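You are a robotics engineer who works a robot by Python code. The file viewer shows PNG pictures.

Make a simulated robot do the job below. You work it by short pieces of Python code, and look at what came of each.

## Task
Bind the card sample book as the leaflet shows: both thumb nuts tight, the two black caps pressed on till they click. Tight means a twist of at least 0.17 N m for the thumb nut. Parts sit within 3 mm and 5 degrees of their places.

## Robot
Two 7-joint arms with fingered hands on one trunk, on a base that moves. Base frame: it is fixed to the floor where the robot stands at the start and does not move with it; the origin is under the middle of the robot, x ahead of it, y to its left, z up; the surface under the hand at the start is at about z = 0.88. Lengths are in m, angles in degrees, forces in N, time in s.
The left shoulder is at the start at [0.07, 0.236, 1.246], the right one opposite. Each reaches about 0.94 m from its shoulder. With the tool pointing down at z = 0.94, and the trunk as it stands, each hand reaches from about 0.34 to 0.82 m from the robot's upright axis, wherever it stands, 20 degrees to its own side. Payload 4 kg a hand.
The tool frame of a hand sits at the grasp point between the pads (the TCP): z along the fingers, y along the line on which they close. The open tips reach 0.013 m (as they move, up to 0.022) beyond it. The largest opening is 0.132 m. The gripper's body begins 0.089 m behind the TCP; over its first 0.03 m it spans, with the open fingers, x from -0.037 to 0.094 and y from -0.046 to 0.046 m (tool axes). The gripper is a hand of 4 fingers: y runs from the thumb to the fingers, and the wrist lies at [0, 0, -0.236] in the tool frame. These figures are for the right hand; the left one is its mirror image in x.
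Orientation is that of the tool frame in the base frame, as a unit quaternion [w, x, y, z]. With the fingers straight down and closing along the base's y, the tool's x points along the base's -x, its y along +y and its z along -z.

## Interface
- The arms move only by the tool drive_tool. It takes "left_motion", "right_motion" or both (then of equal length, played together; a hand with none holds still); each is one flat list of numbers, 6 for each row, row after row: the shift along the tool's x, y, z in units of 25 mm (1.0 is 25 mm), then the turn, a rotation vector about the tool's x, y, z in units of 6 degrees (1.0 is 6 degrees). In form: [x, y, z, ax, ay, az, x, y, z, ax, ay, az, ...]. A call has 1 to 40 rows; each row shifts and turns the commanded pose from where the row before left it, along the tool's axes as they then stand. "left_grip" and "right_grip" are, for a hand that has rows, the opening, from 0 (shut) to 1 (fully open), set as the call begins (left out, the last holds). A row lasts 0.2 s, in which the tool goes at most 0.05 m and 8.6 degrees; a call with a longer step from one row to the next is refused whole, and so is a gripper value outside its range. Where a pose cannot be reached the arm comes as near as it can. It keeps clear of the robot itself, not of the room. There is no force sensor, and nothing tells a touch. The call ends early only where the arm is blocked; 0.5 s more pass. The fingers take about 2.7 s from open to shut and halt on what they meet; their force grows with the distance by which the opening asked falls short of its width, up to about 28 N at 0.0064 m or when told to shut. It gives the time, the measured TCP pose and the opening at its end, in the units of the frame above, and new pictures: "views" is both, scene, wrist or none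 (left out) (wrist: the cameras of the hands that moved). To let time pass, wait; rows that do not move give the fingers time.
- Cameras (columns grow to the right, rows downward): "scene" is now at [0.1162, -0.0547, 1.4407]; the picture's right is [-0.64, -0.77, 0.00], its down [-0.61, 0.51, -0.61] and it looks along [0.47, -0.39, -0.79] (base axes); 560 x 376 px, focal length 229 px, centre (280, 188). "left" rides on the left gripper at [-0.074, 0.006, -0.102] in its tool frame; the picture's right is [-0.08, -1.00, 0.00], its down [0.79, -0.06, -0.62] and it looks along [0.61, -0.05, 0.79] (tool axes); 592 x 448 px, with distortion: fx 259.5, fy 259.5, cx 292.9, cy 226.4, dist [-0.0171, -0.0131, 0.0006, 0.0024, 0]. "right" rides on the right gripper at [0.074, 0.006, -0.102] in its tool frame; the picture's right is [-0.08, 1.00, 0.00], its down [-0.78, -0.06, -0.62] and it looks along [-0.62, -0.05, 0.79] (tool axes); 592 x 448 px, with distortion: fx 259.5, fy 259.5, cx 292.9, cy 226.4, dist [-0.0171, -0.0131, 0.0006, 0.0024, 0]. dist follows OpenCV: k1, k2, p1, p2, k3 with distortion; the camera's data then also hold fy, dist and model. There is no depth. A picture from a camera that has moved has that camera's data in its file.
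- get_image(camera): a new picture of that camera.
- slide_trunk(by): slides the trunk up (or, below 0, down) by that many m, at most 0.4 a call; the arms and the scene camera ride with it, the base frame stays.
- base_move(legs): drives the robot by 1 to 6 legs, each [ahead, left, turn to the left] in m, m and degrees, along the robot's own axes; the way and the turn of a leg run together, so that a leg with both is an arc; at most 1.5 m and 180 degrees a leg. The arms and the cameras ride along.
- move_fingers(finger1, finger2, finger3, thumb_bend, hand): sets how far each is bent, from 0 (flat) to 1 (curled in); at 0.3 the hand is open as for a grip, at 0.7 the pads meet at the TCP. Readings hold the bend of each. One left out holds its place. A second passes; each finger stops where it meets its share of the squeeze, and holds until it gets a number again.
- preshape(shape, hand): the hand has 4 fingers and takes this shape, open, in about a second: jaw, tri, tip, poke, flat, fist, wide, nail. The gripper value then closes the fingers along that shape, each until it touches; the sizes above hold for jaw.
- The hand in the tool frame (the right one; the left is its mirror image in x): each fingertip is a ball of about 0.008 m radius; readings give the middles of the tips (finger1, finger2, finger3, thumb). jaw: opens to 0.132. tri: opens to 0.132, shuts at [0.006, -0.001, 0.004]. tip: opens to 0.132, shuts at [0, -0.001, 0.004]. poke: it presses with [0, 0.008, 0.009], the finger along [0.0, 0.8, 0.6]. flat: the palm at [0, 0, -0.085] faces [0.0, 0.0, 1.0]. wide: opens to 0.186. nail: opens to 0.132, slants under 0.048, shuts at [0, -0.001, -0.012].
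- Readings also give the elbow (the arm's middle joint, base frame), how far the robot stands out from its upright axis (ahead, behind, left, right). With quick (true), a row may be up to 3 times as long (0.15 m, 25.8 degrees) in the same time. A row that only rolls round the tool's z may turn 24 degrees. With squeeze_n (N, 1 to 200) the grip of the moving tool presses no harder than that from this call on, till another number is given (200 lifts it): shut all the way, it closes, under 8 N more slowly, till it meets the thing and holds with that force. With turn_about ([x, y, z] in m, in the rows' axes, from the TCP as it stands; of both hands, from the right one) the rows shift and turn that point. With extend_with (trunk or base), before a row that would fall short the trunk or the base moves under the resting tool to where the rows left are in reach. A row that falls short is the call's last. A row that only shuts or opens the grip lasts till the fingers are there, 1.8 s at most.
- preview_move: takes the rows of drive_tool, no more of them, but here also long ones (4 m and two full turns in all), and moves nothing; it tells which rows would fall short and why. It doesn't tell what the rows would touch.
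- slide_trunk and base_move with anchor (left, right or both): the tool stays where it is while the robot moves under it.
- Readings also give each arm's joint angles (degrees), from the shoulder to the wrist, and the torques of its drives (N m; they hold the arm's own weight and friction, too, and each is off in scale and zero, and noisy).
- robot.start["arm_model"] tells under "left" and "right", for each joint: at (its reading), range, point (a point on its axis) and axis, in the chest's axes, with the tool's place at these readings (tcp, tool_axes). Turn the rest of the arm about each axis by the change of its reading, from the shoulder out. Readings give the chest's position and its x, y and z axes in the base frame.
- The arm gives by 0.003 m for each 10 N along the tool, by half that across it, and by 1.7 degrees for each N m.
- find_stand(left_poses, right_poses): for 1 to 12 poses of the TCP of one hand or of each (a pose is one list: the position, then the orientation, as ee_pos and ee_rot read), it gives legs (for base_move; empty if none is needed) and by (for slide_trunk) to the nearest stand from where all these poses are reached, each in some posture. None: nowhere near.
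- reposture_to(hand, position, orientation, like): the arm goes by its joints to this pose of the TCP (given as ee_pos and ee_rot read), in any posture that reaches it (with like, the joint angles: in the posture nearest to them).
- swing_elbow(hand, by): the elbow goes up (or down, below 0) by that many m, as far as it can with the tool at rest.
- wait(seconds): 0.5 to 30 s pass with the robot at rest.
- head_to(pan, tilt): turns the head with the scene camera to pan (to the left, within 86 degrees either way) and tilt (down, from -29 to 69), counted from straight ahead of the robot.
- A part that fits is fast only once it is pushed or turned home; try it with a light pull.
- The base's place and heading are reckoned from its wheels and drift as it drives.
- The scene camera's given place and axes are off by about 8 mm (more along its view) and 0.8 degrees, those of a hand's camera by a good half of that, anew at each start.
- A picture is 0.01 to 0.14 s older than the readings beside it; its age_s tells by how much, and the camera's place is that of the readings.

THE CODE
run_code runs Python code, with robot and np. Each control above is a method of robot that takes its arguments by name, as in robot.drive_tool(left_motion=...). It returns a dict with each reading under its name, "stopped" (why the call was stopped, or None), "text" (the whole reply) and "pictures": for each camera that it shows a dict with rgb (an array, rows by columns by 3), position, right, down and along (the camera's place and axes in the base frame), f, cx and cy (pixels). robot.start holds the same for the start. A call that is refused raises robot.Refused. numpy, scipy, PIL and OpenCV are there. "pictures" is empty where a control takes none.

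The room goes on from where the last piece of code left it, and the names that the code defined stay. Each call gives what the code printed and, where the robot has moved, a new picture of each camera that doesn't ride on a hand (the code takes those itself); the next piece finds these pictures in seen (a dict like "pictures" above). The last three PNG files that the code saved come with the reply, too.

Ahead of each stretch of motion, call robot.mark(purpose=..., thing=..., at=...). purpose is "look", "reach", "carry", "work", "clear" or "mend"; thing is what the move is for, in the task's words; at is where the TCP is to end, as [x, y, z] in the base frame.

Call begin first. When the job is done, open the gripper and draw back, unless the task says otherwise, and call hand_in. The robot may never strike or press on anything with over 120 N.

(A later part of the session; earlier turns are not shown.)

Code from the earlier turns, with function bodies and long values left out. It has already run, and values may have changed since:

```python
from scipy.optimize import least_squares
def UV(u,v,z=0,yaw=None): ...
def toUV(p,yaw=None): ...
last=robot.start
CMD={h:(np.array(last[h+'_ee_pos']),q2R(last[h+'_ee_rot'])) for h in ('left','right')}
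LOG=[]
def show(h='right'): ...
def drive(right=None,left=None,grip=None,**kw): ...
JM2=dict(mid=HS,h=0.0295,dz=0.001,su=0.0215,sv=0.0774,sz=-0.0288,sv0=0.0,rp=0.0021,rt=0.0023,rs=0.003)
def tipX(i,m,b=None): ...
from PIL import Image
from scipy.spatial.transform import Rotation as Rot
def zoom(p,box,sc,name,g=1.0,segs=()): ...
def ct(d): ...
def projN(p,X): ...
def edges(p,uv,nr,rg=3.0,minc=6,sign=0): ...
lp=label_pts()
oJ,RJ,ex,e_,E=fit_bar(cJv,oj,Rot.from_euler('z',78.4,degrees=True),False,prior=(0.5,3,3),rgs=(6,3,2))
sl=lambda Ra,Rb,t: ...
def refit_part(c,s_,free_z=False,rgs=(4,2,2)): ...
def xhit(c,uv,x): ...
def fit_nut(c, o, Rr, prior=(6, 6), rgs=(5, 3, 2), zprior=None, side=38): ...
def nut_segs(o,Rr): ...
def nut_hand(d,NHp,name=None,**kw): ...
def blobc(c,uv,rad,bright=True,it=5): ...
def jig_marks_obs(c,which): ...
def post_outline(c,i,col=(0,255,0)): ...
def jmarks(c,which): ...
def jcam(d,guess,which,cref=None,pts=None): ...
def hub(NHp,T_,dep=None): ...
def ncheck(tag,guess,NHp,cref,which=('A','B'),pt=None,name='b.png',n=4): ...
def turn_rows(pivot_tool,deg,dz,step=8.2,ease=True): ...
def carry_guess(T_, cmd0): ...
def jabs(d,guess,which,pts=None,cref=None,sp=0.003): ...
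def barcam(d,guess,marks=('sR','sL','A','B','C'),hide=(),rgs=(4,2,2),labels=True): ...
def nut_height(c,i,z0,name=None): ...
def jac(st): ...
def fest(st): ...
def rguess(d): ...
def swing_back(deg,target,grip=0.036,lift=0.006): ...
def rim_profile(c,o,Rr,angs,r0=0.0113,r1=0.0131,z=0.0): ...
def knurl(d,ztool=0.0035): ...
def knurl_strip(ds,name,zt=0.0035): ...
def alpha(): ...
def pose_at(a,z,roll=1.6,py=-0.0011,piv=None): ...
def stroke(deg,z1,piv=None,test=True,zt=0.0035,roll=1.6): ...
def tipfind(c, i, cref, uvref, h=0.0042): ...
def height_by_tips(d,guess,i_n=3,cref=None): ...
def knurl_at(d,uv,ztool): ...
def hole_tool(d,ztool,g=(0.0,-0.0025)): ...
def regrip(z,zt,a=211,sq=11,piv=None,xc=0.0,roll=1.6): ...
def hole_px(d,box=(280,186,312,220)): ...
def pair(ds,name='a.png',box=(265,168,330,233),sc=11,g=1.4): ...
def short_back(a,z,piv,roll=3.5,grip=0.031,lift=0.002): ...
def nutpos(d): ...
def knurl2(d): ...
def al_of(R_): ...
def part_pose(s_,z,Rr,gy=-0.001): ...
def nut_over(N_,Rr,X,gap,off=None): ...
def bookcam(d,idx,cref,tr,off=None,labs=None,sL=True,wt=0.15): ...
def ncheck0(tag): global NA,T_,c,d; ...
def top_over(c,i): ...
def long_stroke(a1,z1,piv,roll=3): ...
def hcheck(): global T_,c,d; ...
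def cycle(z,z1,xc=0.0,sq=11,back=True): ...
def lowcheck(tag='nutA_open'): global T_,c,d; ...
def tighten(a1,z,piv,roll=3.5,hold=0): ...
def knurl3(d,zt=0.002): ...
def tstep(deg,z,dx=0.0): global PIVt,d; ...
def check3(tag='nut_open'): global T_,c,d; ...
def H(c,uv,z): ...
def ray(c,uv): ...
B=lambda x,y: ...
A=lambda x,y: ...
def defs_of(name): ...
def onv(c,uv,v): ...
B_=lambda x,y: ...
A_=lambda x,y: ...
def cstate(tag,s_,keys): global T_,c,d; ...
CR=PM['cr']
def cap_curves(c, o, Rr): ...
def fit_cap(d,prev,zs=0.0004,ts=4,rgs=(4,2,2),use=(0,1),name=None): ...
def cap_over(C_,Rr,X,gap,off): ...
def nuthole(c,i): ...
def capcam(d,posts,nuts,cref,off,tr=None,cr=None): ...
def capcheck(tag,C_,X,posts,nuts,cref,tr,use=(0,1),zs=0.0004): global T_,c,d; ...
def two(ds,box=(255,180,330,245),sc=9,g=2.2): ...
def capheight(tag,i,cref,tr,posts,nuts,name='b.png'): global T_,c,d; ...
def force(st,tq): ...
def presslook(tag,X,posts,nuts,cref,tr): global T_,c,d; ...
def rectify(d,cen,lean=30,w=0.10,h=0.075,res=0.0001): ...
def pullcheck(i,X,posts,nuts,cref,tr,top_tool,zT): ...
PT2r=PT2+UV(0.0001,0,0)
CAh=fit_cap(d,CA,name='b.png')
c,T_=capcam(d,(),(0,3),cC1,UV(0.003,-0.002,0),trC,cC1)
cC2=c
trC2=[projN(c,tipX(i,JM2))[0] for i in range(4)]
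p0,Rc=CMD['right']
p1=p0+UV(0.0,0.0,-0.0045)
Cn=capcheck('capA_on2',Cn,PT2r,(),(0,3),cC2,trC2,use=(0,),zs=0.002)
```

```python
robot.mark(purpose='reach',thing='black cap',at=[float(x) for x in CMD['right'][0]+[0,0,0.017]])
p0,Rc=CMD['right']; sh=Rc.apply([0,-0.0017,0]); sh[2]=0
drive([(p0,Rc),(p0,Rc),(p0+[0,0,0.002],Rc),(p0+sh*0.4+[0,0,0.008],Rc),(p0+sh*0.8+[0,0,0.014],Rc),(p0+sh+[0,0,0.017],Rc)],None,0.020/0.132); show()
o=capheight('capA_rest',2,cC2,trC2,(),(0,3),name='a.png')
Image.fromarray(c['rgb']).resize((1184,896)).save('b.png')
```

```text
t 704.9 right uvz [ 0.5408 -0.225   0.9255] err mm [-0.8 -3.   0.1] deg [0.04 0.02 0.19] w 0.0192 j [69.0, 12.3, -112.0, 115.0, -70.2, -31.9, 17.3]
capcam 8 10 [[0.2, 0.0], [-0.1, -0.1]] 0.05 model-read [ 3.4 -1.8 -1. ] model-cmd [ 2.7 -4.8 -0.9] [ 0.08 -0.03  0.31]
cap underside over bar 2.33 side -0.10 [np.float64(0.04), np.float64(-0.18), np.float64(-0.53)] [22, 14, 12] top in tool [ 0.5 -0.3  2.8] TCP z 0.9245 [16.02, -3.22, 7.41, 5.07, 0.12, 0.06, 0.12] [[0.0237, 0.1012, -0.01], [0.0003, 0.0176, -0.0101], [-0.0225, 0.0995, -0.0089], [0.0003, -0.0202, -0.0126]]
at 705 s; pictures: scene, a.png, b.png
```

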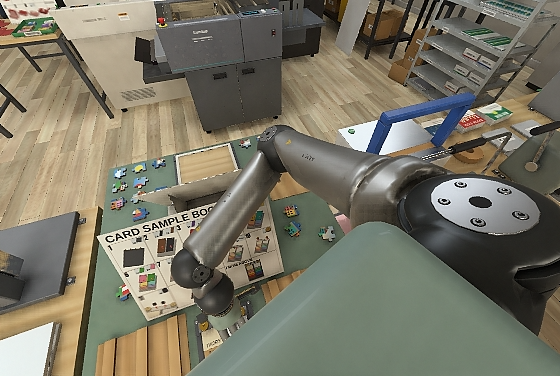

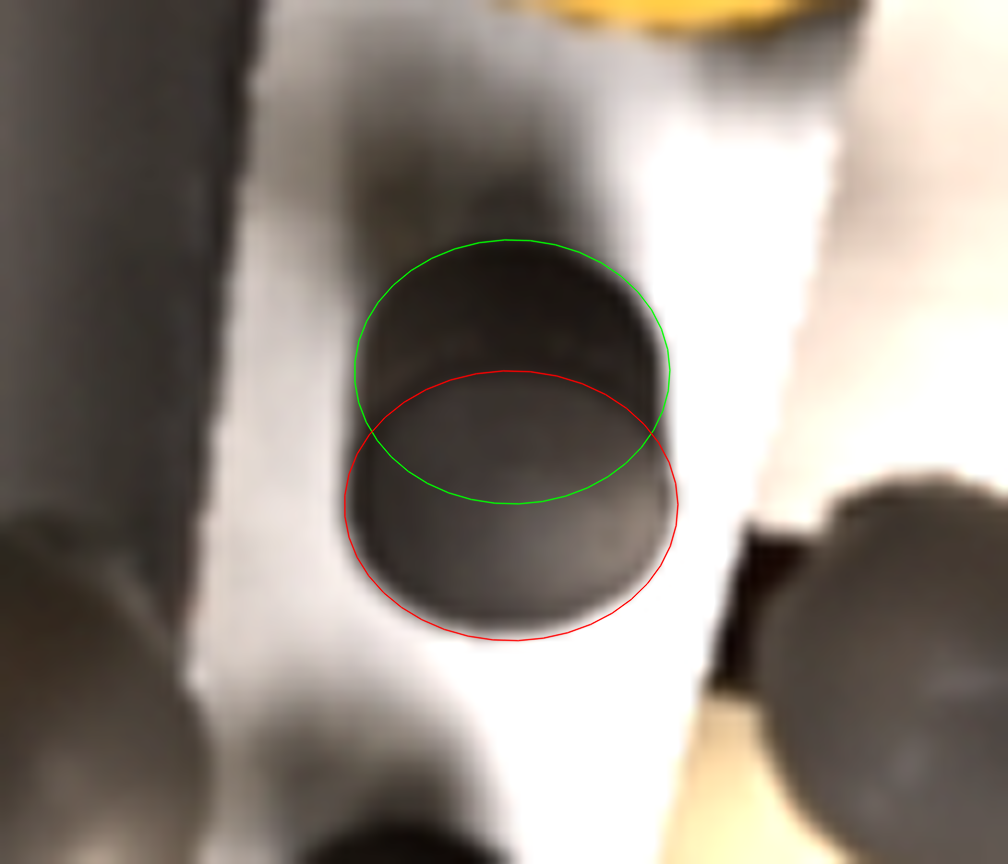

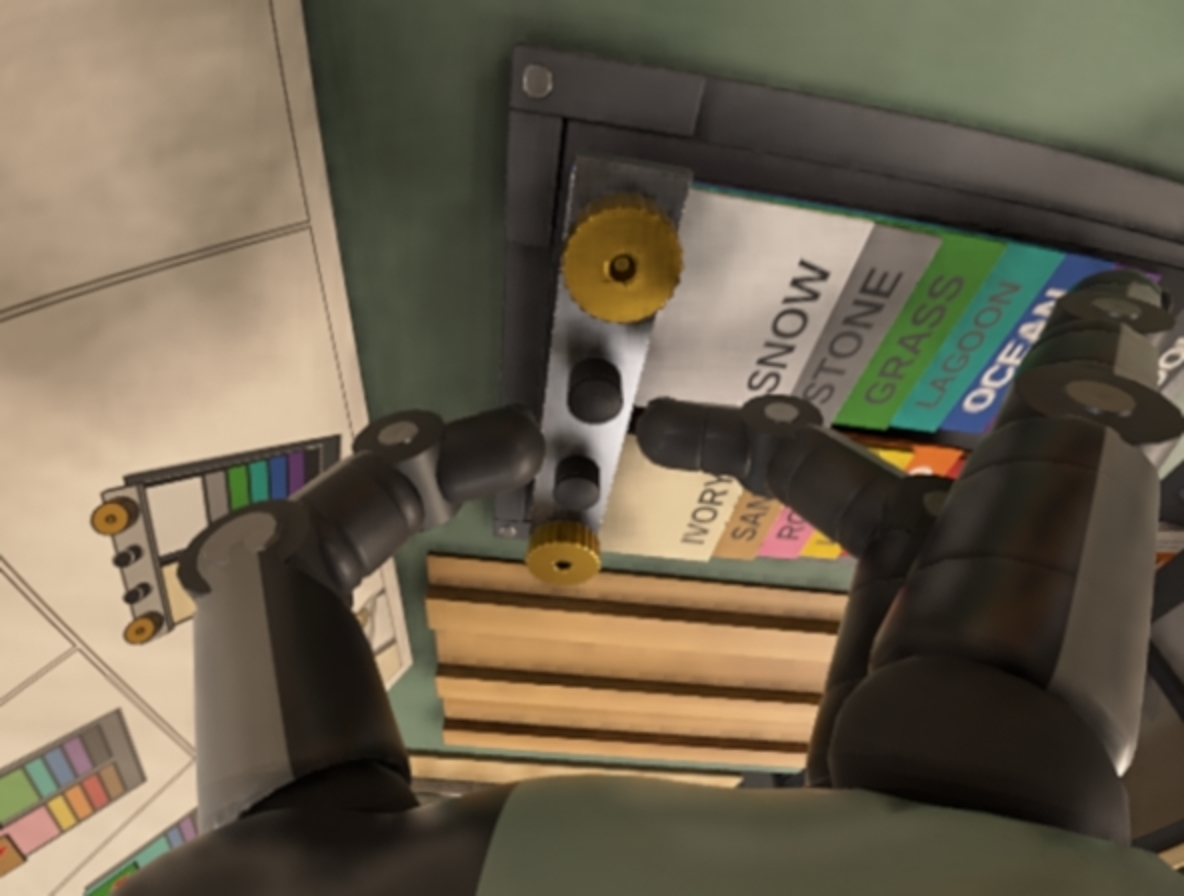

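```python
o1=capheight('capB_cmp',1,cC2,trC2,(),(0,3),name='b.png')
o=capheight('capA_rest2',2,cC2,trC2,(),(0,3),name='a.png')
c_rest2=c
try:
    for e in LOG[-40:]:
        print(e['tag'] if isinstance(e,dict) else str(e)[:80], end=' | ')
except Exception as ex: print(type(LOG), list(LOG)[-40:])
```

```text
capcam 8 10 [[0.2, 0.0], [-0.1, -0.1]] 0.05 model-read [ 3.4 -1.8 -1. ] model-cmd [ 2.7 -4.8 -0.9] [ 0.08 -0.03  0.31]
cap underside over bar 1.42 side -0.00 [np.float64(-0.11), np.float64(-0.07), np.float64(0.08)] [22, 7, 12] top in tool [-32.7  -8.    6.2] TCP z 0.9245 [16.02, -3.22, 7.41, 5.07, 0.12, 0.06, 0.12] [[0.0237, 0.1012, -0.01], [0.0003, 0.0176, -0.0101], [-0.0225, 0.0995, -0.0089], [0.0003, -0.0202, -0.0126]]
capcam 8 10 [[0.2, 0.0], [-0.1, -0.1]] 0.05 model-read [ 3.4 -1.8 -1. ] model-cmd [ 2.7 -4.8 -0.9] [ 0.08 -0.03  0.31]
cap underside over bar 2.34 side -0.10 [np.float64(0.03), np.float64(-0.18), np.float64(-0.47)] [22, 14, 12] top in tool [ 0.5 -0.3  2.8] TCP z 0.9245 [16.02, -3.22, 7.41, 5.07, 0.12, 0.06, 0.12] [[0.0237, 0.1012, -0.01], [0.0003, 0.0176, -0.0101], [-0.0225, 0.0995, -0.0089], [0.0003, -0.0202, -0.0126]]
nutA_test | nut_open | nut_open | nut_grip | nutA_test | nutA_test | nutA_test | nuts_done | capB_pre | capB_open | capB_grip | capB_lift | capB_hov | capB_over | capB_over2 | capB_on | capB_on2 | capB_rel | capB_shut | capB_press | capB_press2 | capB_press3 | capB_press4 | capB_home | cap_pull0 | cap_pull1 | capA_pre | capA_open | capA_grip | capA_grip | capA_lift | capA_hov | capA_3 | capA_2 | capA_on | capA_on2 | capA_on2h | capA_rest | capB_cmp | capA_rest2 |
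at 705 s; pictures: b.png, a.png
```

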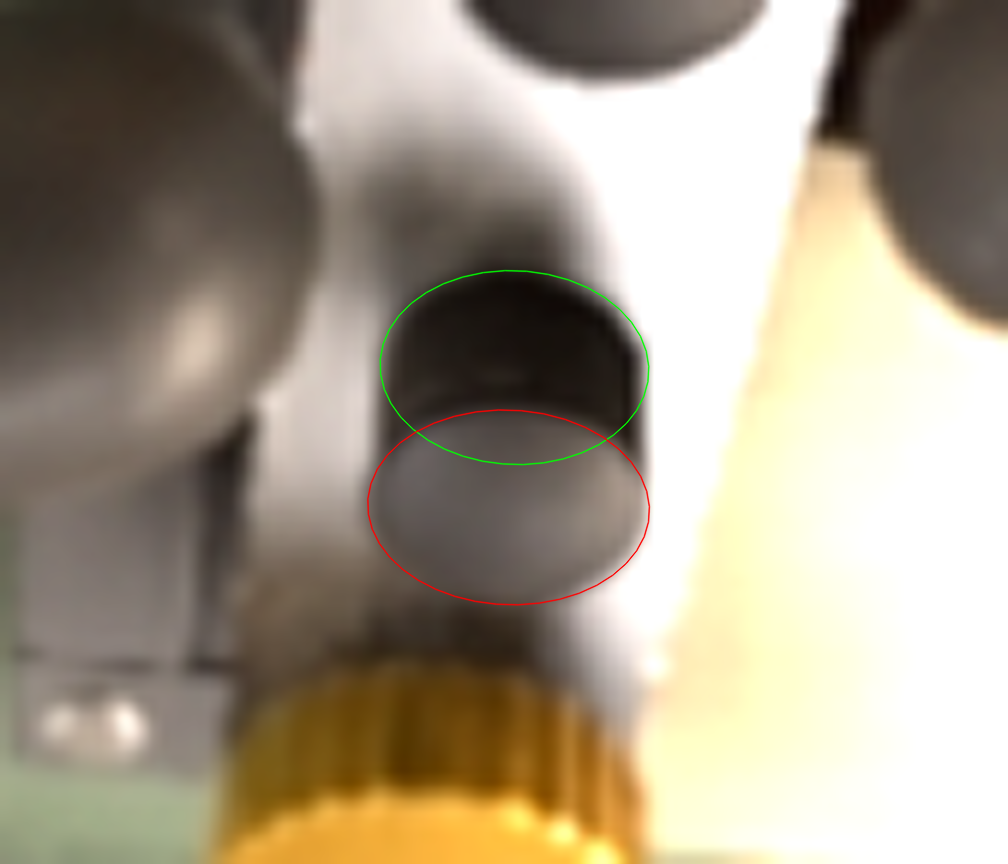

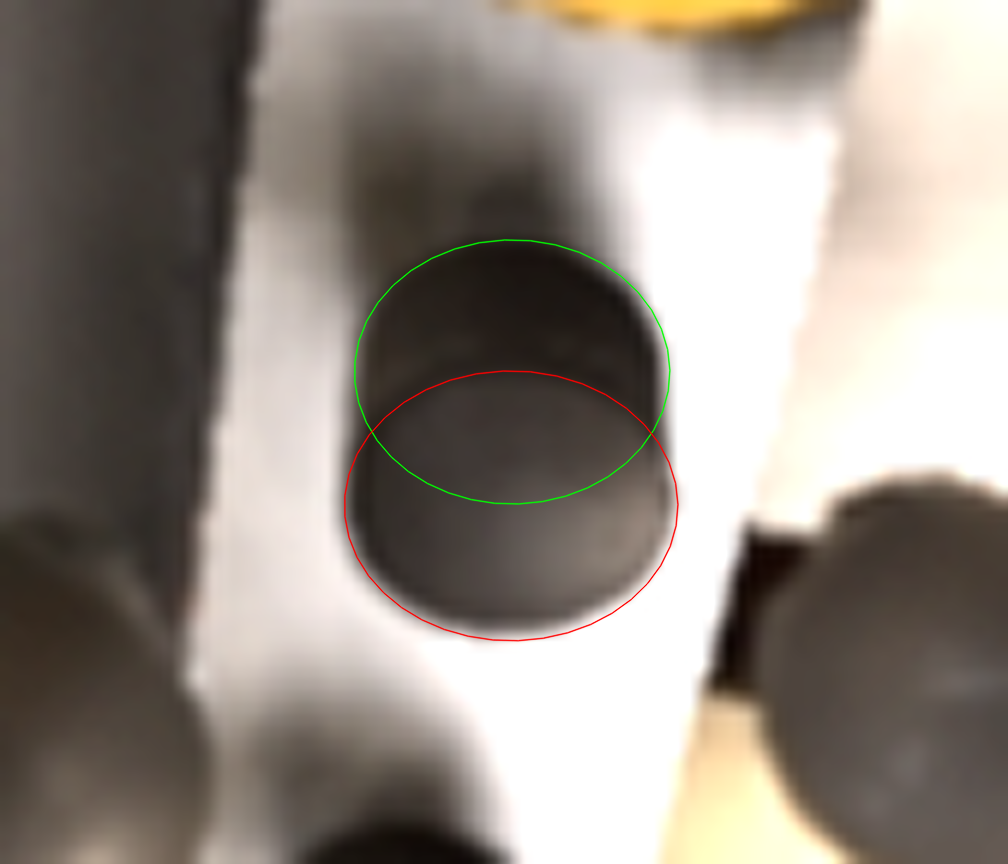

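```python
p0,Rc=CMD['right']; sh=Rc.apply([0.0003,0.0005,0]); sh[2]=0; pP=p0+sh
robot.mark(purpose='work',thing='black cap',at=[float(x) for x in pP-[0,0,0.008]])
drive([(pP,Rc)],None,0.0,squeeze_n=20); show(); print(last['right_fingertips'])
tq0=np.array(last['right_joint torques'])
X2=tipX(2,JM2)+UV(0.0002,0,0)
if last['right_gripper'] < 0.004 if 'right_gripper' in last else True:
    pass
print([k for k in last if 'right' in k])
presslook('capA_shut',X2,(),(0,3),cC2,trC2)
```

```text
t 706.4 right uvz [ 0.5407 -0.225   0.9253] err mm [-0.4 -2.6 -0.1] deg [0.04 0.02 0.19] w 0.0 j [68.9, 12.2, -112.0, 115.0, -70.2, -31.9, 17.3]
[[0.0226, 0.0982, -0.0088], [0.0001, 0.0039, -0.0115], [-0.0232, 0.0981, -0.0082], [0.0006, -0.0086, -0.0131]]
['right_ee_pos', 'right_ee_rot', 'right_gripper_width', 'right_shape', 'right_bend', 'right_fingertips', 'right_joint angles', 'right_joint torques', 'right_elbow', "right joints allow a turn about the tool's z of"]
capcam 10 12 [[0.1, 0.1], [-0.1, -0.2]] 2.27 model-read [ 3.5 -1.8 -0.9] model-cmd [ 3.  -4.4 -1. ] [ 0.06 -0.08  0.34]
TCP z 0.9244
at 706 s; pictures: scene, b.png
```

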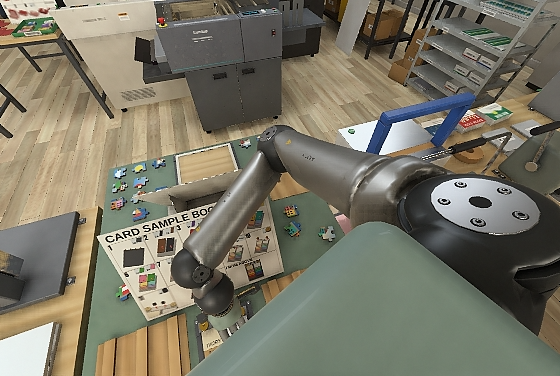

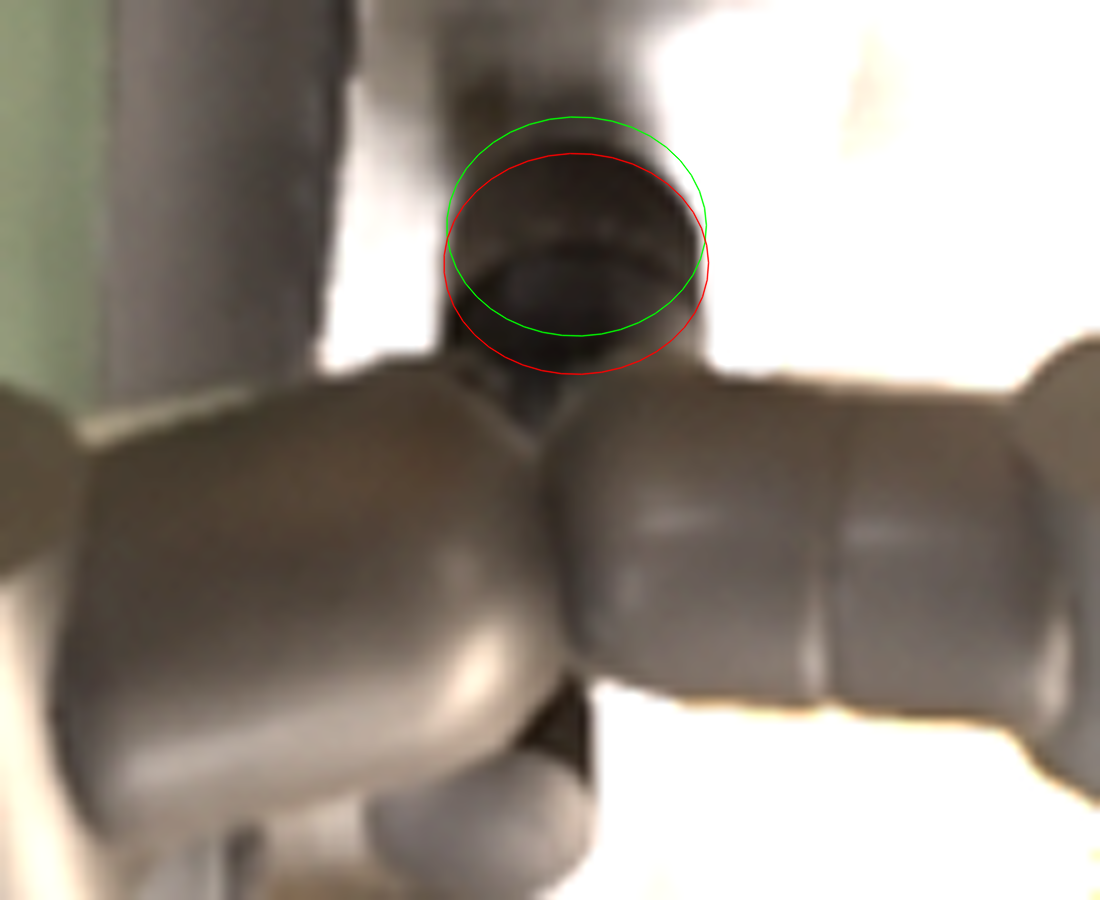

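```python
for e in LOG[-45:]:
    if e['tag'] in ('capB_rel','capB_shut','capB_press','capB_press2','capB_press3','capB_press4','capB_home','cap_pull0','cap_pull1'):
        st=e['st']; print(e['tag'],toUV(np.array(st['right_ee_pos'])).round(4),st['right_fingertips'][1],st['right_fingertips'][3],st['right_joint torques'])
e=[e for e in LOG if e['tag']=='capB_shut'][-1]
zoom(ct(e),(240,165,350,255),10,'a.png',2.2)
```

```text
capB_rel [ 0.5389 -0.1926  0.9264] [0.0005, 0.0173, -0.0121] [0.0001, -0.0203, -0.0114] [16.32, -3.73, 7.69, 3.95, 0.01, 0.14, 0.08]
capB_shut [ 0.5387 -0.1925  0.9262] [0.0008, 0.0052, -0.0097] [0.0004, -0.0093, -0.0122] [16.93, -3.19, 7.85, 4.17, 0.0, 0.14, 0.1]
capB_press [ 0.5401 -0.1906  0.9173] [-0.0002, 0.003, -0.0124] [-0.0008, -0.0077, -0.0135] [13.27, -2.45, 4.69, 3.23, 0.29, 0.18, 0.14]
capB_press2 [ 0.5397 -0.1906  0.9166] [-0.0001, 0.0042, -0.0126] [-0.0008, -0.0077, -0.0151] [12.12, -1.7, 3.29, 0.77, 0.58, -0.43, 0.06]
capB_press3 [ 0.5405 -0.1917  0.9148] [-0.0001, 0.004, -0.0151] [0.0004, -0.0077, -0.0161] [9.94, -1.17, 1.17, 0.19, 0.51, -0.38, 0.08]
capB_press4 [ 0.5392 -0.1902  0.9133] [0.0001, 0.0043, -0.0163] [0.0003, -0.0079, -0.0164] [6.06, -0.86, -1.55, -0.77, 0.78, 0.01, 0.08]
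capB_home [ 0.5401 -0.1906  0.9241] [0.0, 0.0205, -0.0108] [0.0001, -0.0214, -0.0137] [16.43, -3.44, 7.78, 4.17, -0.03, 0.08, 0.11]
cap_pull0 [ 0.5385 -0.1899  0.9077] [-0.0009, 0.0119, -0.0111] [0.0003, -0.0173, -0.013] [16.92, -3.11, 7.82, 3.98, -0.1, -0.2, 0.13]
cap_pull1 [ 0.5393 -0.1917  0.9133] [0.0003, 0.0113, -0.011] [0.0001, -0.0155, -0.0133] [18.02, -3.22, 7.99, 3.78, -0.12, -0.18, 0.08]
at 706 s; pictures: a.png
```

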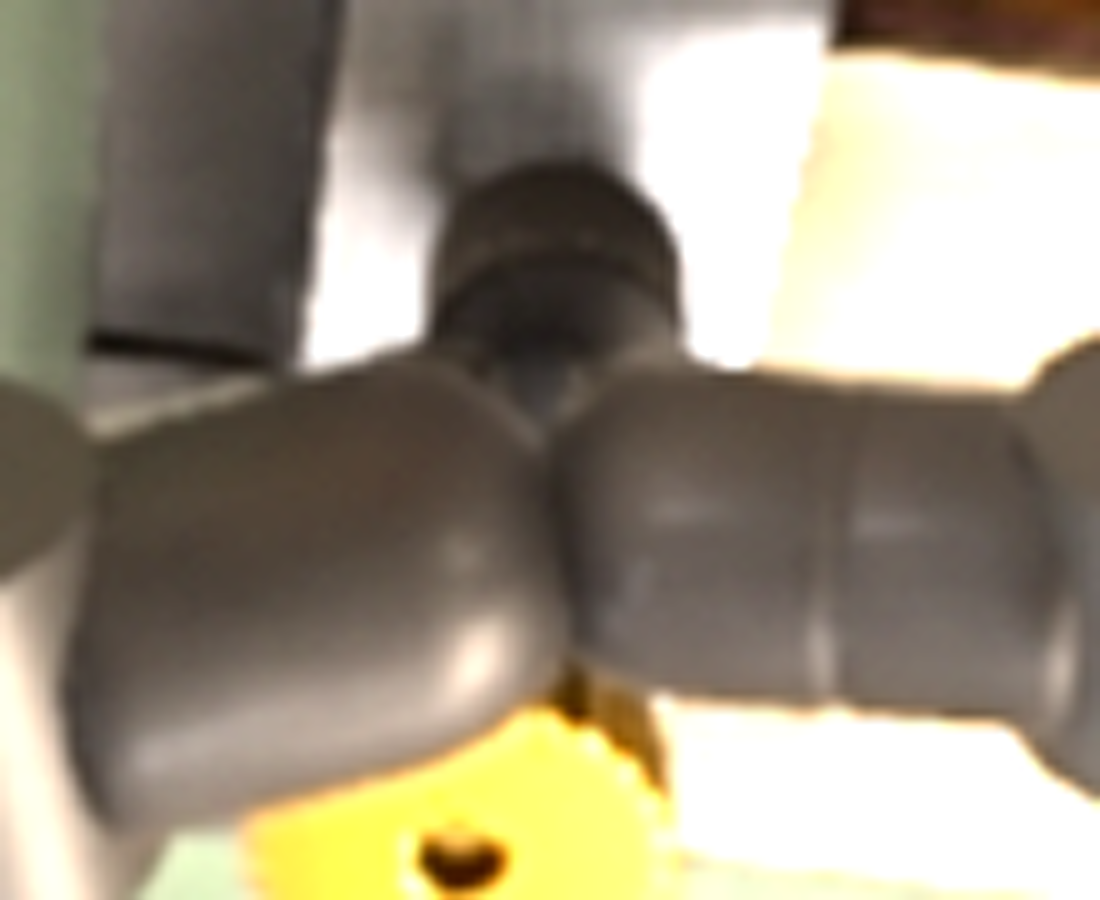

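```python
p0,Rc=CMD['right']; sh=Rc.apply([0.0,0.0011,0]); sh[2]=0; pP=p0+sh
drive([(p0+sh*b-[0,0,z],Rc) for b,z in ((0.7,0.002),(1,0.005),(1,0.008),(1,0.011),(1,0.014),(1,0.0165),(1,0.018),(1,0.018))]); show()
print('force',force(last,tq0),last['right_fingertips'],last['right_joint torques'])
presslook('capA_press',X2,(),(0,3),cC2,trC2)
```

```text
t 708.4 right uvz [ 0.5392 -0.2246  0.9164] err mm [-0.9 -1.9  9. ] deg [0.36 0.1  0.03] w 0.0005 j [67.8, 12.3, -112.6, 113.7, -68.8, -32.8, 15.4]
force [  0.3   1.6 -23.7] [[0.0232, 0.0786, 0.0031], [-0.0001, 0.0049, -0.0141], [-0.0239, 0.0864, 0.0], [0.0, -0.0084, -0.0166]] [11.54, -0.65, 2.35, 1.18, -0.05, 0.0, 0.1]
capcam 7 9 [[0.2, 0.0], [0.0, -0.1]] 6.52 model-read [ 2.9 -2.3 -1. ] model-cmd [ 2.  -4.2  8. ] [ 0.16 -0.2   0.4 ]
TCP z 0.9154
at 708 s; pictures: scene, b.png
```

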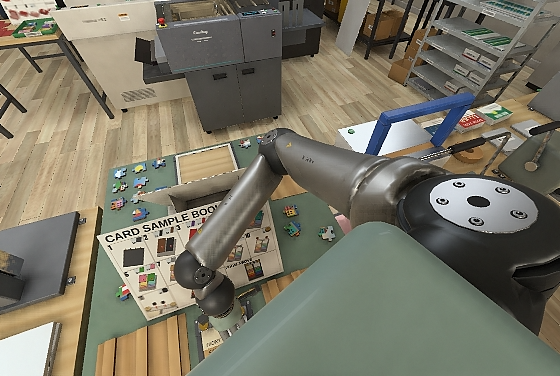

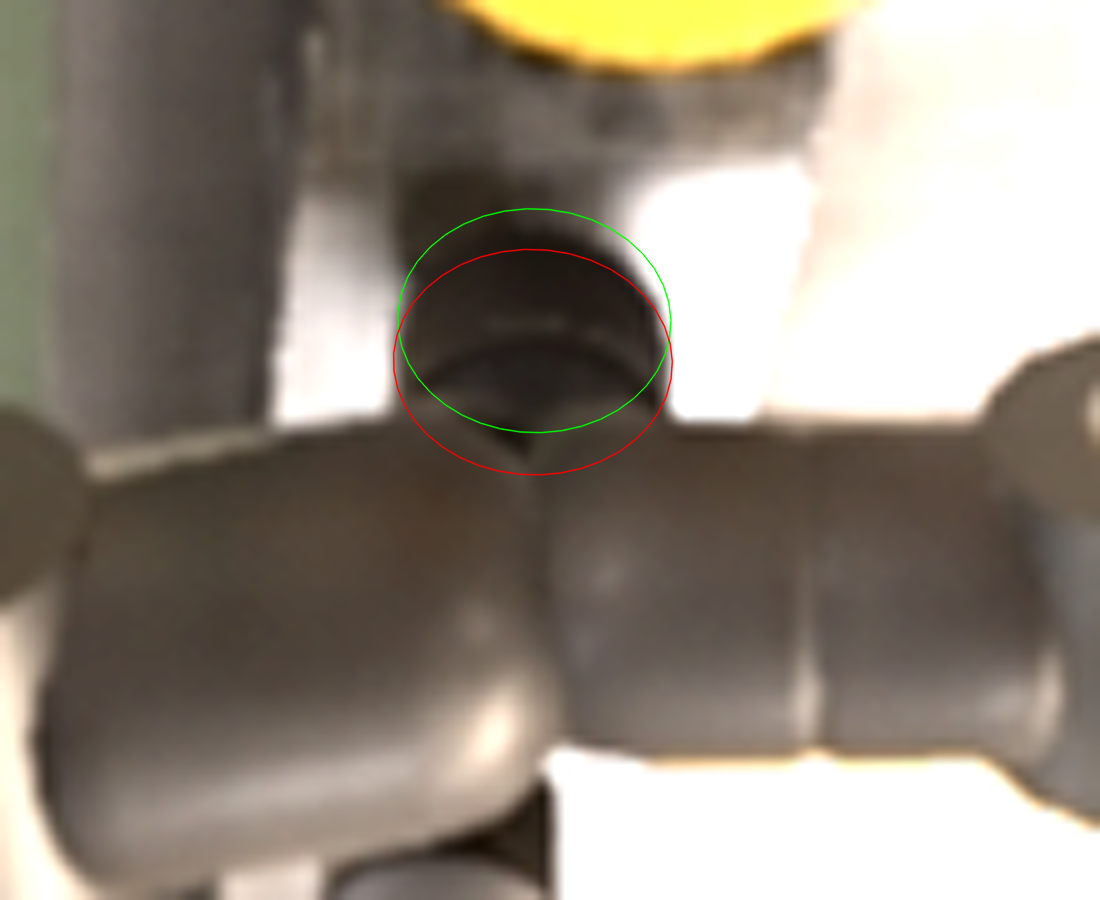

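```python
for e in LOG[-48:]:
    if e['tag'] in ('capB_shut','capB_press','capB_press2','capB_press3','capB_press4','capA_shut','capA_press'):
        st=e['st']; print(e['tag'],st['right_fingertips'][0],st['right_fingertips'][2],st['right_bend'])
for f_ in last['right_fingertips']:
    print(toUV(T_[0]+T_[1].apply(f_)).round(4))
print(toUV(oJ))
try: print([(k,toUV(np.array(v)).round(4)) for k,v in lp.items()])
except Exception as ex: print(type(lp), lp)
Image.fromarray(c['rgb']).resize((1184,896)).save('b.png')
```

```text
capB_shut [0.0224, 0.0984, -0.0078] [-0.0225, 0.1012, -0.0116] [0.05, 0.75, 0.02, 0.87]
capB_press [0.0233, 0.0769, 0.0032] [-0.0231, 0.078, 0.0029] [0.26, 0.77, 0.27, 0.9]
capB_press2 [0.0225, 0.0779, 0.0026] [-0.0237, 0.0781, 0.0039] [0.27, 0.77, 0.27, 0.91]
capB_press3 [0.0225, 0.0779, 0.0026] [-0.0237, 0.0781, 0.0039] [0.27, 0.78, 0.27, 0.93]
capB_press4 [0.0225, 0.0779, 0.0026] [-0.0237, 0.0781, 0.0039] [0.26, 0.78, 0.27, 0.95]
capA_shut [0.0226, 0.0982, -0.0088] [-0.0232, 0.0981, -0.0082] [0.04, 0.76, 0.05, 0.88]
capA_press [0.0232, 0.0786, 0.0031] [-0.0239, 0.0864, 0.0] [0.25, 0.78, 0.16, 0.93]
[ 0.471  -0.2674  0.9093]
[ 0.5373 -0.2289  0.9294]
[ 0.4525 -0.2237  0.9157]
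[ 0.5502 -0.2261  0.9321]
[ 0.544  -0.2099  0.9095]
<class 'list'> [('BARK', array([ 0.3409, -0.2665,  0.8904])), ('BARK', array([ 0.3435, -0.2537,  0.8904])), ('BARK', array([ 0.3461, -0.241 ,  0.8904])), ('NIGHT', array([ 0.3271, -0.3334,  0.8904])), ('NIGHT', array([ 0.3298, -0.3207,  0.8904])), ('NIGHT', array([ 0.3324, -0.3079,  0.8904])), ('CHERRY', array([ 0.3584, -0.2701,  0.8927])), ('CHERRY', array([ 0.3611, -0.2573,  0.8927])), ('CHERRY', array([ 0.3637, -0.2446,  0.8927])), ('PLUM', array([ 0.3447, -0.337 ,  0.8927])), ('PLUM', array([ 0.3473, -0.3243,  0.8927])), ('PLUM', array([ 0.3499, -0.3115,  0.8927])), ('MANGO', array([ 0.3759, -0.2736,  0.895 ])), ('MANGO', array([ 0.3785, -0.2609,  0.895 ])), ('MANGO', array([ 0.3811, -0.2482,  0.895 ])), ('OCEAN', array([ 0.3621, -0.3406,  0.895 ])), ('OCEAN', array([ 0.3647, -0.3278,  0.895 ])), ('OCEAN', array([ 0.3674, -0.3151,  0.895 ])), ('LEMON', array([ 0.3935, -0.2773,  0.8973])), ('LEMON', array([ 0.3961, -0.2645,  0.8973])), ('LEMON', array([ 0.3987, -0.2518,  0.8973])), ('LAGOON', array([ 0.3797, -0.3442,  0.8973])), ('LAGOON', array([ 0.3824, -0.3315,  0.8973])), ('LAGOON', array([ 0.385 , -0.3187,  0.8973])), ('ROSE', array([ 0.4111, -0.2809,  0.8996])), ('ROSE', array([ 0.4138, -0.2682,  0.8996])), ('ROSE', array([ 0.4164, -0.2554,  0.8996])), ('GRASS', array([ 0.3974, -0.3478,  0.8996])), ('GRASS', array([ 0.4   , -0.3351,  0.8996])), ('GRASS', array([ 0.4026, -0.3224,  0.8996])), ('SAND', array([ 0.4288, -0.2845,  0.9019])), ('SAND', array([ 0.4314, -0.2718,  0.9019])), ('SAND', array([ 0.434 , -0.2591,  0.9019])), ('STONE', array([ 0.415 , -0.3515,  0.9019])), ('STONE', array([ 0.4176, -0.3387,  0.9019])), ('STONE', array([ 0.4202, -0.326 ,  0.9019])), ('IVORY', array([ 0.4464, -0.2881,  0.9042])),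 ('IVORY', array([ 0.449 , -0.2754,  0.9042])), ('IVORY', array([ 0.4516, -0.2627,  0.9042])), ('SNOW', array([ 0.4326, -0.3551,  0.9042])), ('SNOW', array([ 0.4353, -0.3423,  0.9042])), ('SNOW', array([ 0.4379, -0.3296,  0.9042]))]
at 708 s; pictures: b.png
```

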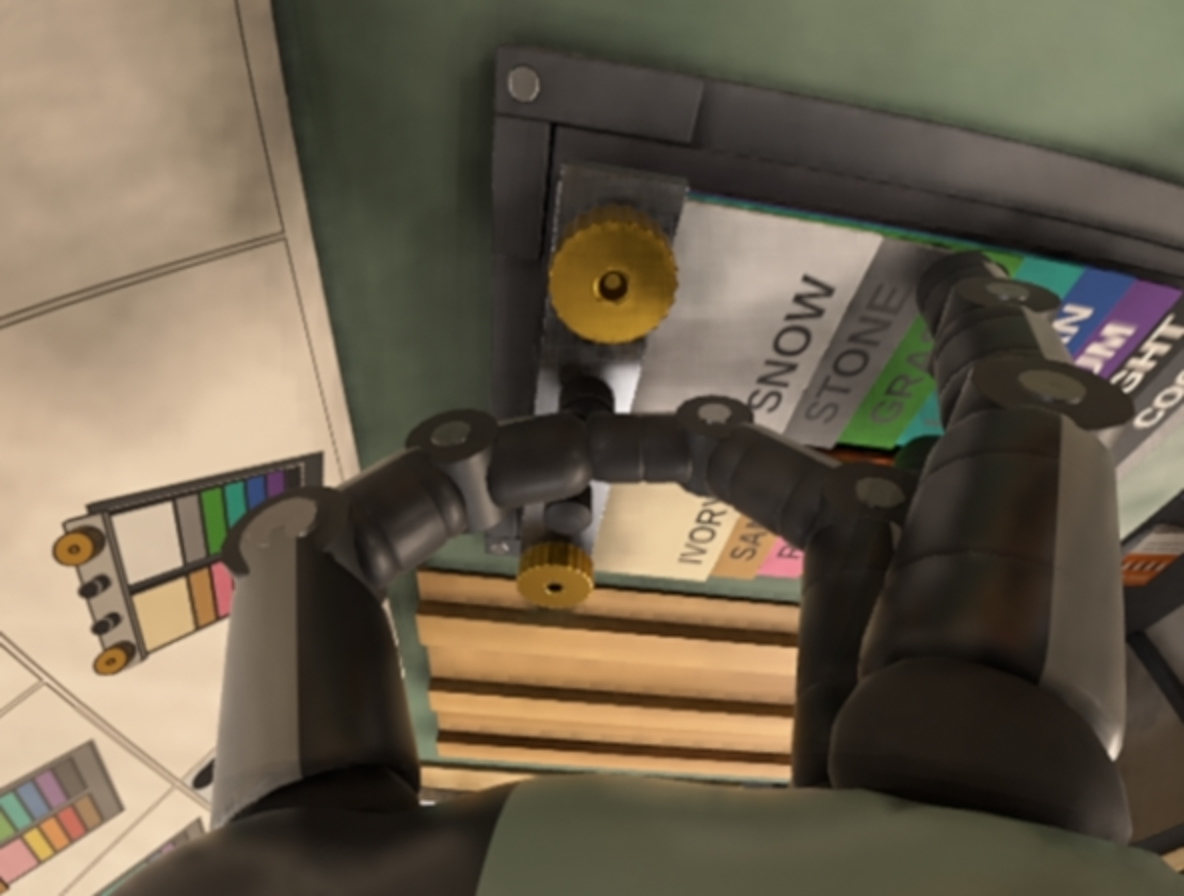

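```python
def capedge(c,X):
    o=np.r_[X[:2],0.9113]
    for rg in (4,2,2):
        dc=c['position']-o; a0=np.arctan2(dc[1],dc[0]); a=a0+np.radians(np.linspace(-60,60,22)); N=np.c_[np.cos(a),np.sin(a),0*a]; P=CR*N
        uv=projN(c,o+P); t_=projN(c,o+P+1e-4*np.cross([0,0,1],N))-uv; nr=np.c_[t_[:,1],-t_[:,0]]; nr/=np.linalg.norm(nr,axis=1)[:,None]
        nr*=np.sign(((projN(c,o+P+1e-4*N)-uv)*nr).sum(1))[:,None]
        E,ok=edges(c,uv,nr,rg,minc=3,sign=1)
        so=least_squares(lambda x:((projN(c,o+[0,0,x[0]]+P+UV(x[1],0,0))-E)*nr).sum(1)[ok],np.zeros(2),x_scale=1e-3,loss='soft_l1',f_scale=0.3); o=o+[0,0,so.x[0]]
    return round((o[2]-oJ[2])*1000,2),round(so.x[1]*1000,2),int(ok.sum())
print('rest',capedge(c_rest2,X2),'24N',capedge(c,X2)); c_p1=c
p0,Rc=CMD['right']; RC2=Rc
drive([(p0-[0,0,z],Rc*Rot.from_rotvec([np.radians(a),0,0])) for z,a in ((0.002,-0.7),(0.004,-1.3),(0.004,-1.3))]); show()
print('force',force(last,tq0),last['right_fingertips'],last['right_joint torques'])
presslook('capA_press2',X2,(),(0,3),cC2,trC2); print('now',capedge(c,X2))
for f_ in last['right_fingertips']:
    print(toUV(T_[0]+T_[1].apply(f_)).round(4))
```

```text
rest (np.float64(2.33), np.float64(0.17), 22) 24N (np.float64(1.73), np.float64(0.12), 20)
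t 709.1 right uvz [ 0.5388 -0.2245  0.9156] err mm [-1.2 -1.8 12.2] deg [ 0.25 -0.11  0.3 ] w 0.0019 j [67.8, 12.8, -112.2, 113.0, -68.2, -31.2, 13.9]
force [ -0.3   2.8 -31.3] [[0.0228, 0.0778, 0.0038], [0.0004, 0.0042, -0.0147], [-0.0239, 0.0864, 0.0], [0.0, -0.0084, -0.0166]] [9.37, -0.42, 0.98, 0.15, 0.12, -0.19, 0.1]
capcam 6 8 [[0.4, 0.1], [-0.1, -0.0]] 3.62 model-read [ 3.5 -2.2 -1. ] model-cmd [ 2.3 -4.1 11.3] [ 0.3  -0.24  0.41]
TCP z 0.9146
now (np.float64(1.33), np.float64(0.32), 19)
[ 0.4719 -0.2667  0.9096]
[ 0.5387 -0.2291  0.9293]
[ 0.4528 -0.2237  0.9169]
[ 0.5509 -0.2259  0.9312]
at 709 s; pictures: scene, b.png
```

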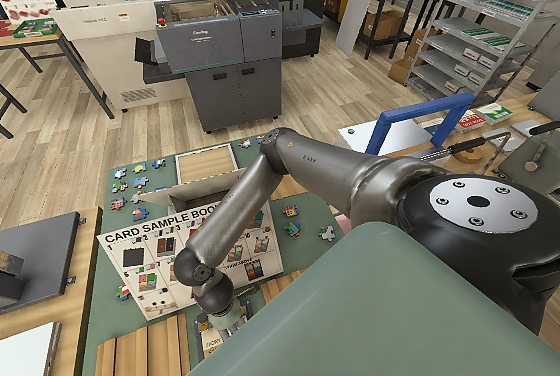

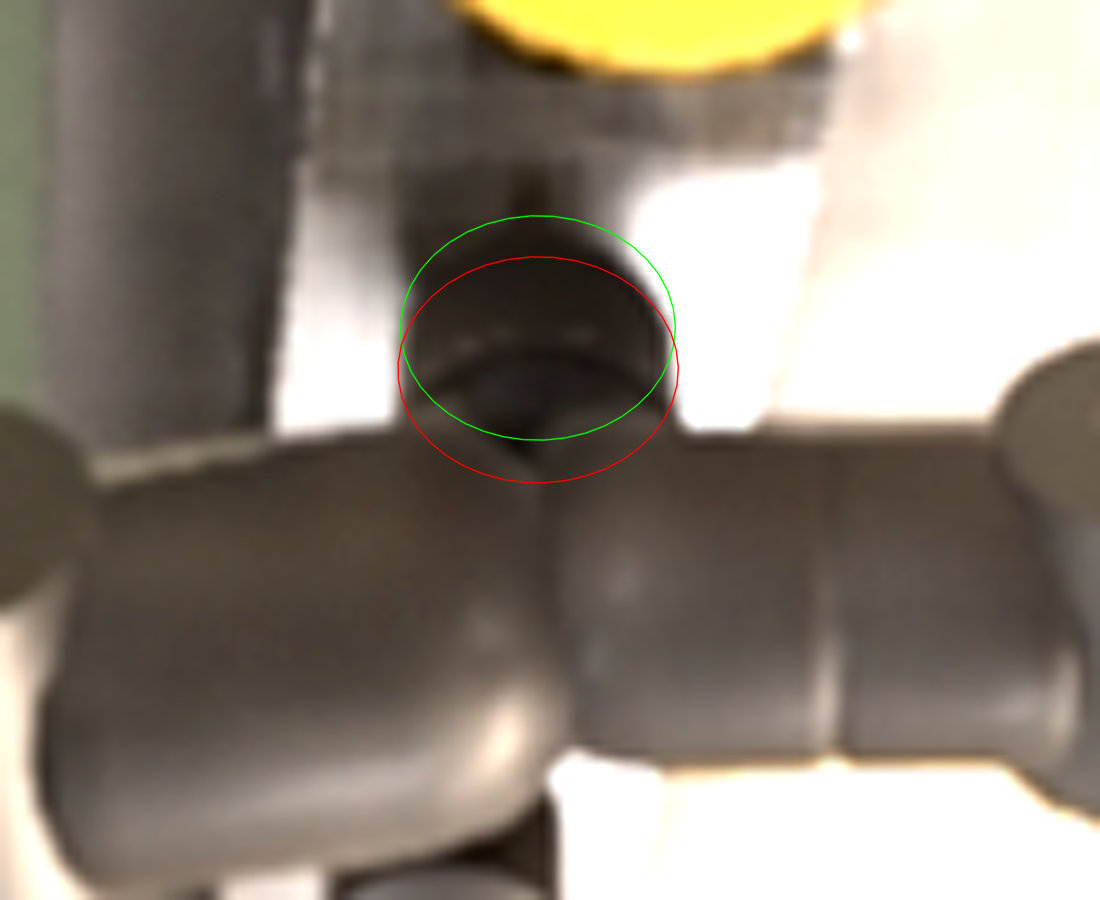

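```python
p0,Rc=CMD['right']; Rb=RC2
drive([(p0+[0,0,z],Rb*Rot.from_rotvec([np.radians(a),0,0])) for z,a in ((0.005,-1.0),(0.012,-0.5),(0.018,0),(0.021,0))]); show()
drive([CMD['right']],None,0.024/0.132); show()
o1=capheight('capB_cmp2',1,cC2,trC2,(),(0,3),name='b.png')
o=capheight('capA_home',2,cC2,trC2,(),(0,3),name='a.png'); print(capedge(c,X2))
```

```text
t 710.5 right uvz [ 0.539  -0.2253  0.9244] err mm [-1.  -2.6  0. ] deg [-0.05  0.08  0.36] w 0.0003 j [68.6, 12.2, -112.0, 115.0, -70.4, -32.2, 17.1]
t 711.7 right uvz [ 0.5392 -0.2254  0.9242] err mm [-0.9 -2.8 -0.2] deg [-0.05  0.08  0.36] w 0.0231 j [68.6, 12.3, -112.0, 115.0, -70.3, -32.2, 17.1]
capcam 8 10 [[0.2, 0.0], [-0.1, -0.0]] 0.07 model-read [ 3.2 -2.4 -1. ] model-cmd [ 2.3 -5.2 -1.2] [ 0.02 -0.05  0.47]
cap underside over bar 1.57 side -0.07 [np.float64(-0.12), np.float64(-0.23), np.float64(0.01)] [22, 6, 12] top in tool [-33.4 -10.1   4.8] TCP z 0.9232 [15.67, -3.07, 7.42, 5.26, 0.12, 0.09, 0.1] [[0.023, 0.1023, -0.0113], [0.0003, 0.0195, -0.0103], [-0.0234, 0.1013, -0.0106], [-0.0003, -0.0206, -0.0122]]
capcam 8 10 [[0.2, 0.0], [-0.1, -0.0]] 0.06 model-read [ 3.2 -2.4 -1. ] model-cmd [ 2.3 -5.2 -1.1] [ 0.01 -0.05  0.47]
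cap underside over bar 1.67 side 0.03 [np.float64(0.02), np.float64(-0.25), np.float64(-0.34)] [21, 14, 12] top in tool [-0.1 -2.4  2.3] TCP z 0.9232 [15.67, -3.07, 7.42, 5.26, 0.12, 0.09, 0.1] [[0.023, 0.1023, -0.0113], [0.0003, 0.0195, -0.0103], [-0.0234, 0.1013, -0.0106], [-0.0003, -0.0206, -0.0122]]
(np.float64(1.62), np.float64(0.03), 20)
at 712 s; pictures: scene, b.png, a.png
```

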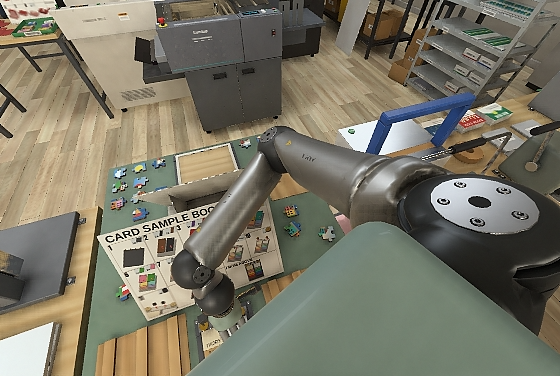

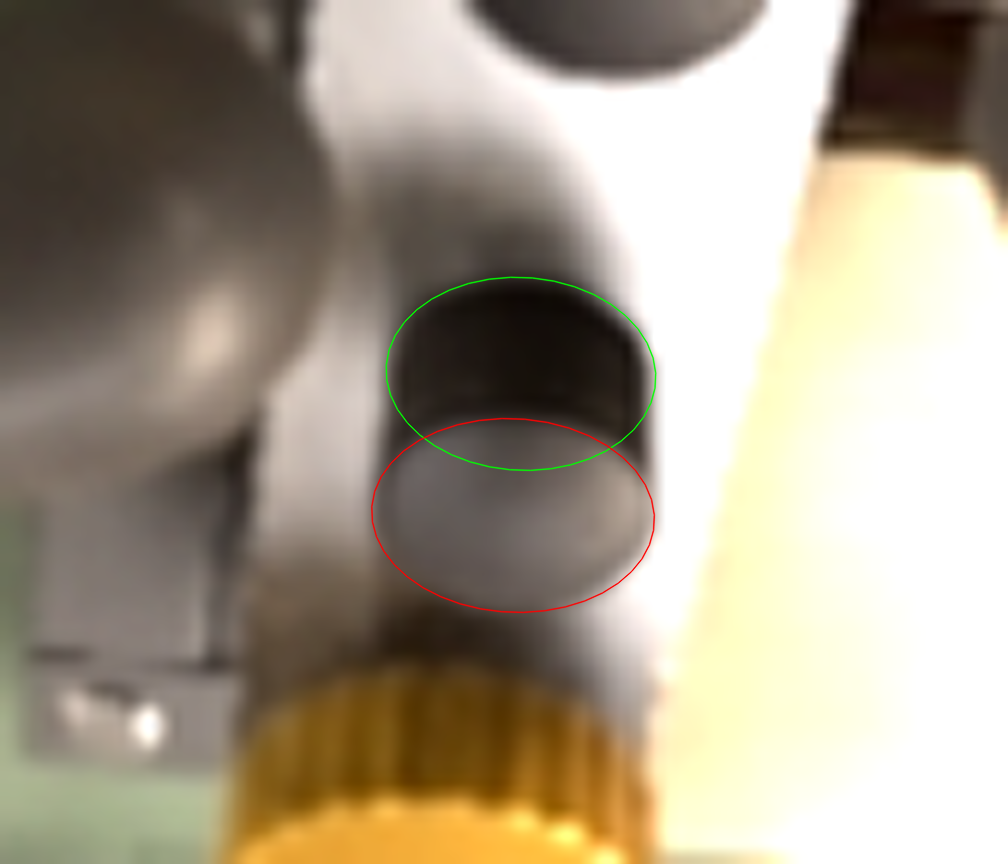

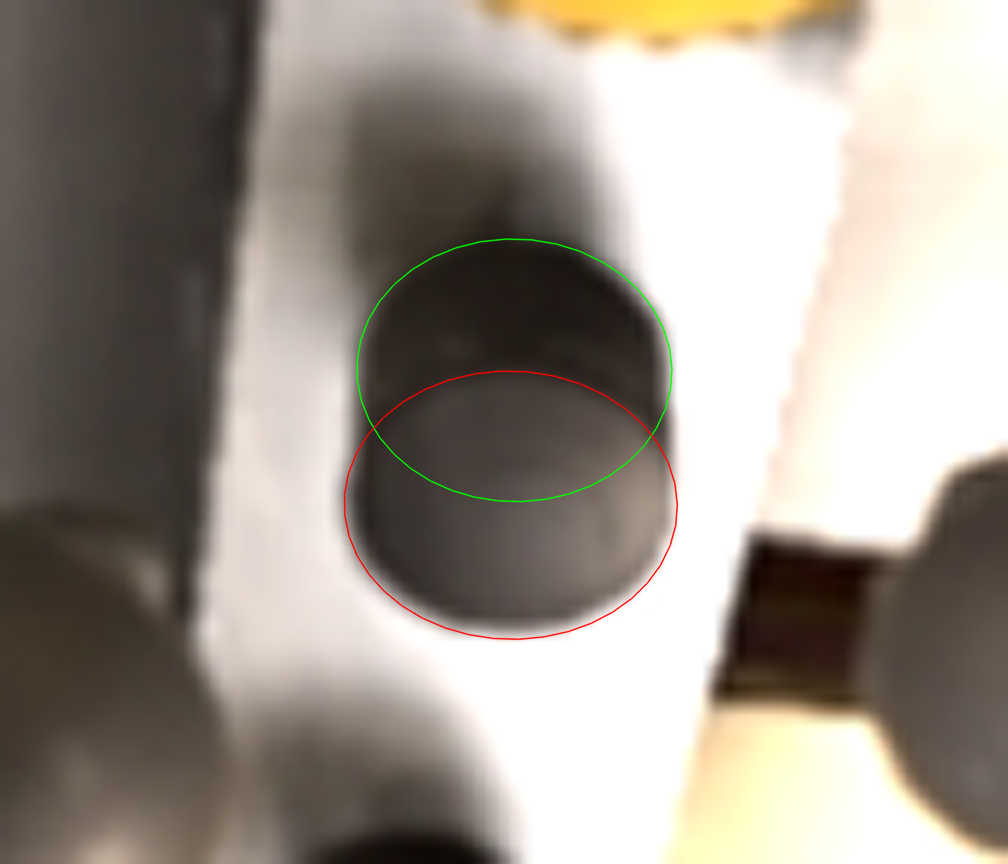

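```python
robot.mark(purpose='work',thing='black cap',at=[float(x) for x in CMD['right'][0]-[0,0,0.010]])
pullcheck(2,X2,(),(0,3),cC2,trC2,(-0.0001,-0.0024),0.9229)
print(capedge(c,X2))
```

```text
t 712.6 right uvz [ 0.5386 -0.2261  0.9094] err mm [-1.4 -3.5 -1.1] deg [-0.05  0.08  0.36] w 0.0237 j [67.2, 12.3, -112.9, 113.0, -68.5, -33.1, 14.7]
t 713.9 right uvz [ 0.5385 -0.2266  0.9094] err mm [-1.5 -4.  -1.1] deg [-0.05  0.08  0.36] w 0.0099 j [67.8, 12.1, -113.7, 113.1, -67.7, -32.9, 15.0]
[[0.0231, 0.0976, -0.0073], [-0.0001, 0.0108, -0.011], [-0.0229, 0.098, -0.0094], [-0.0005, -0.0166, -0.0128]]
capcam 7 9 [[0.2, 0.1], [-0.0, 0.1]] 3.59 model-read [ 3.4 -1.9 -1. ] model-cmd [ 1.9 -5.9 -2. ] [0.05 0.07 0.53]
TCP z 0.9084
t 714.8 right uvz [ 0.5394 -0.2257  0.9141] err mm [-0.6 -3.1 -0.2] deg [-0.05  0.08  0.36] w 0.0087 j [68.2, 12.1, -113.4, 113.7, -68.3, -32.6, 15.6]
force [0.3 0.5 0.5] [[0.0237, 0.0911, -0.0029], [-0.0001, 0.0108, -0.011], [-0.023, 0.0919, -0.0041], [-0.0006, -0.0158, -0.0137]]
capcam 7 9 [[0.2, -0.0], [-0.2, -0.0]] 3.04 model-read [ 2.8 -2.5 -1.3] model-cmd [ 2.3 -5.6 -1.5] [ 0.03 -0.18  0.46]
TCP z 0.9128
(np.float64(1.29), np.float64(0.38), 12)
at 715 s; pictures: scene, b.png, a.png
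```

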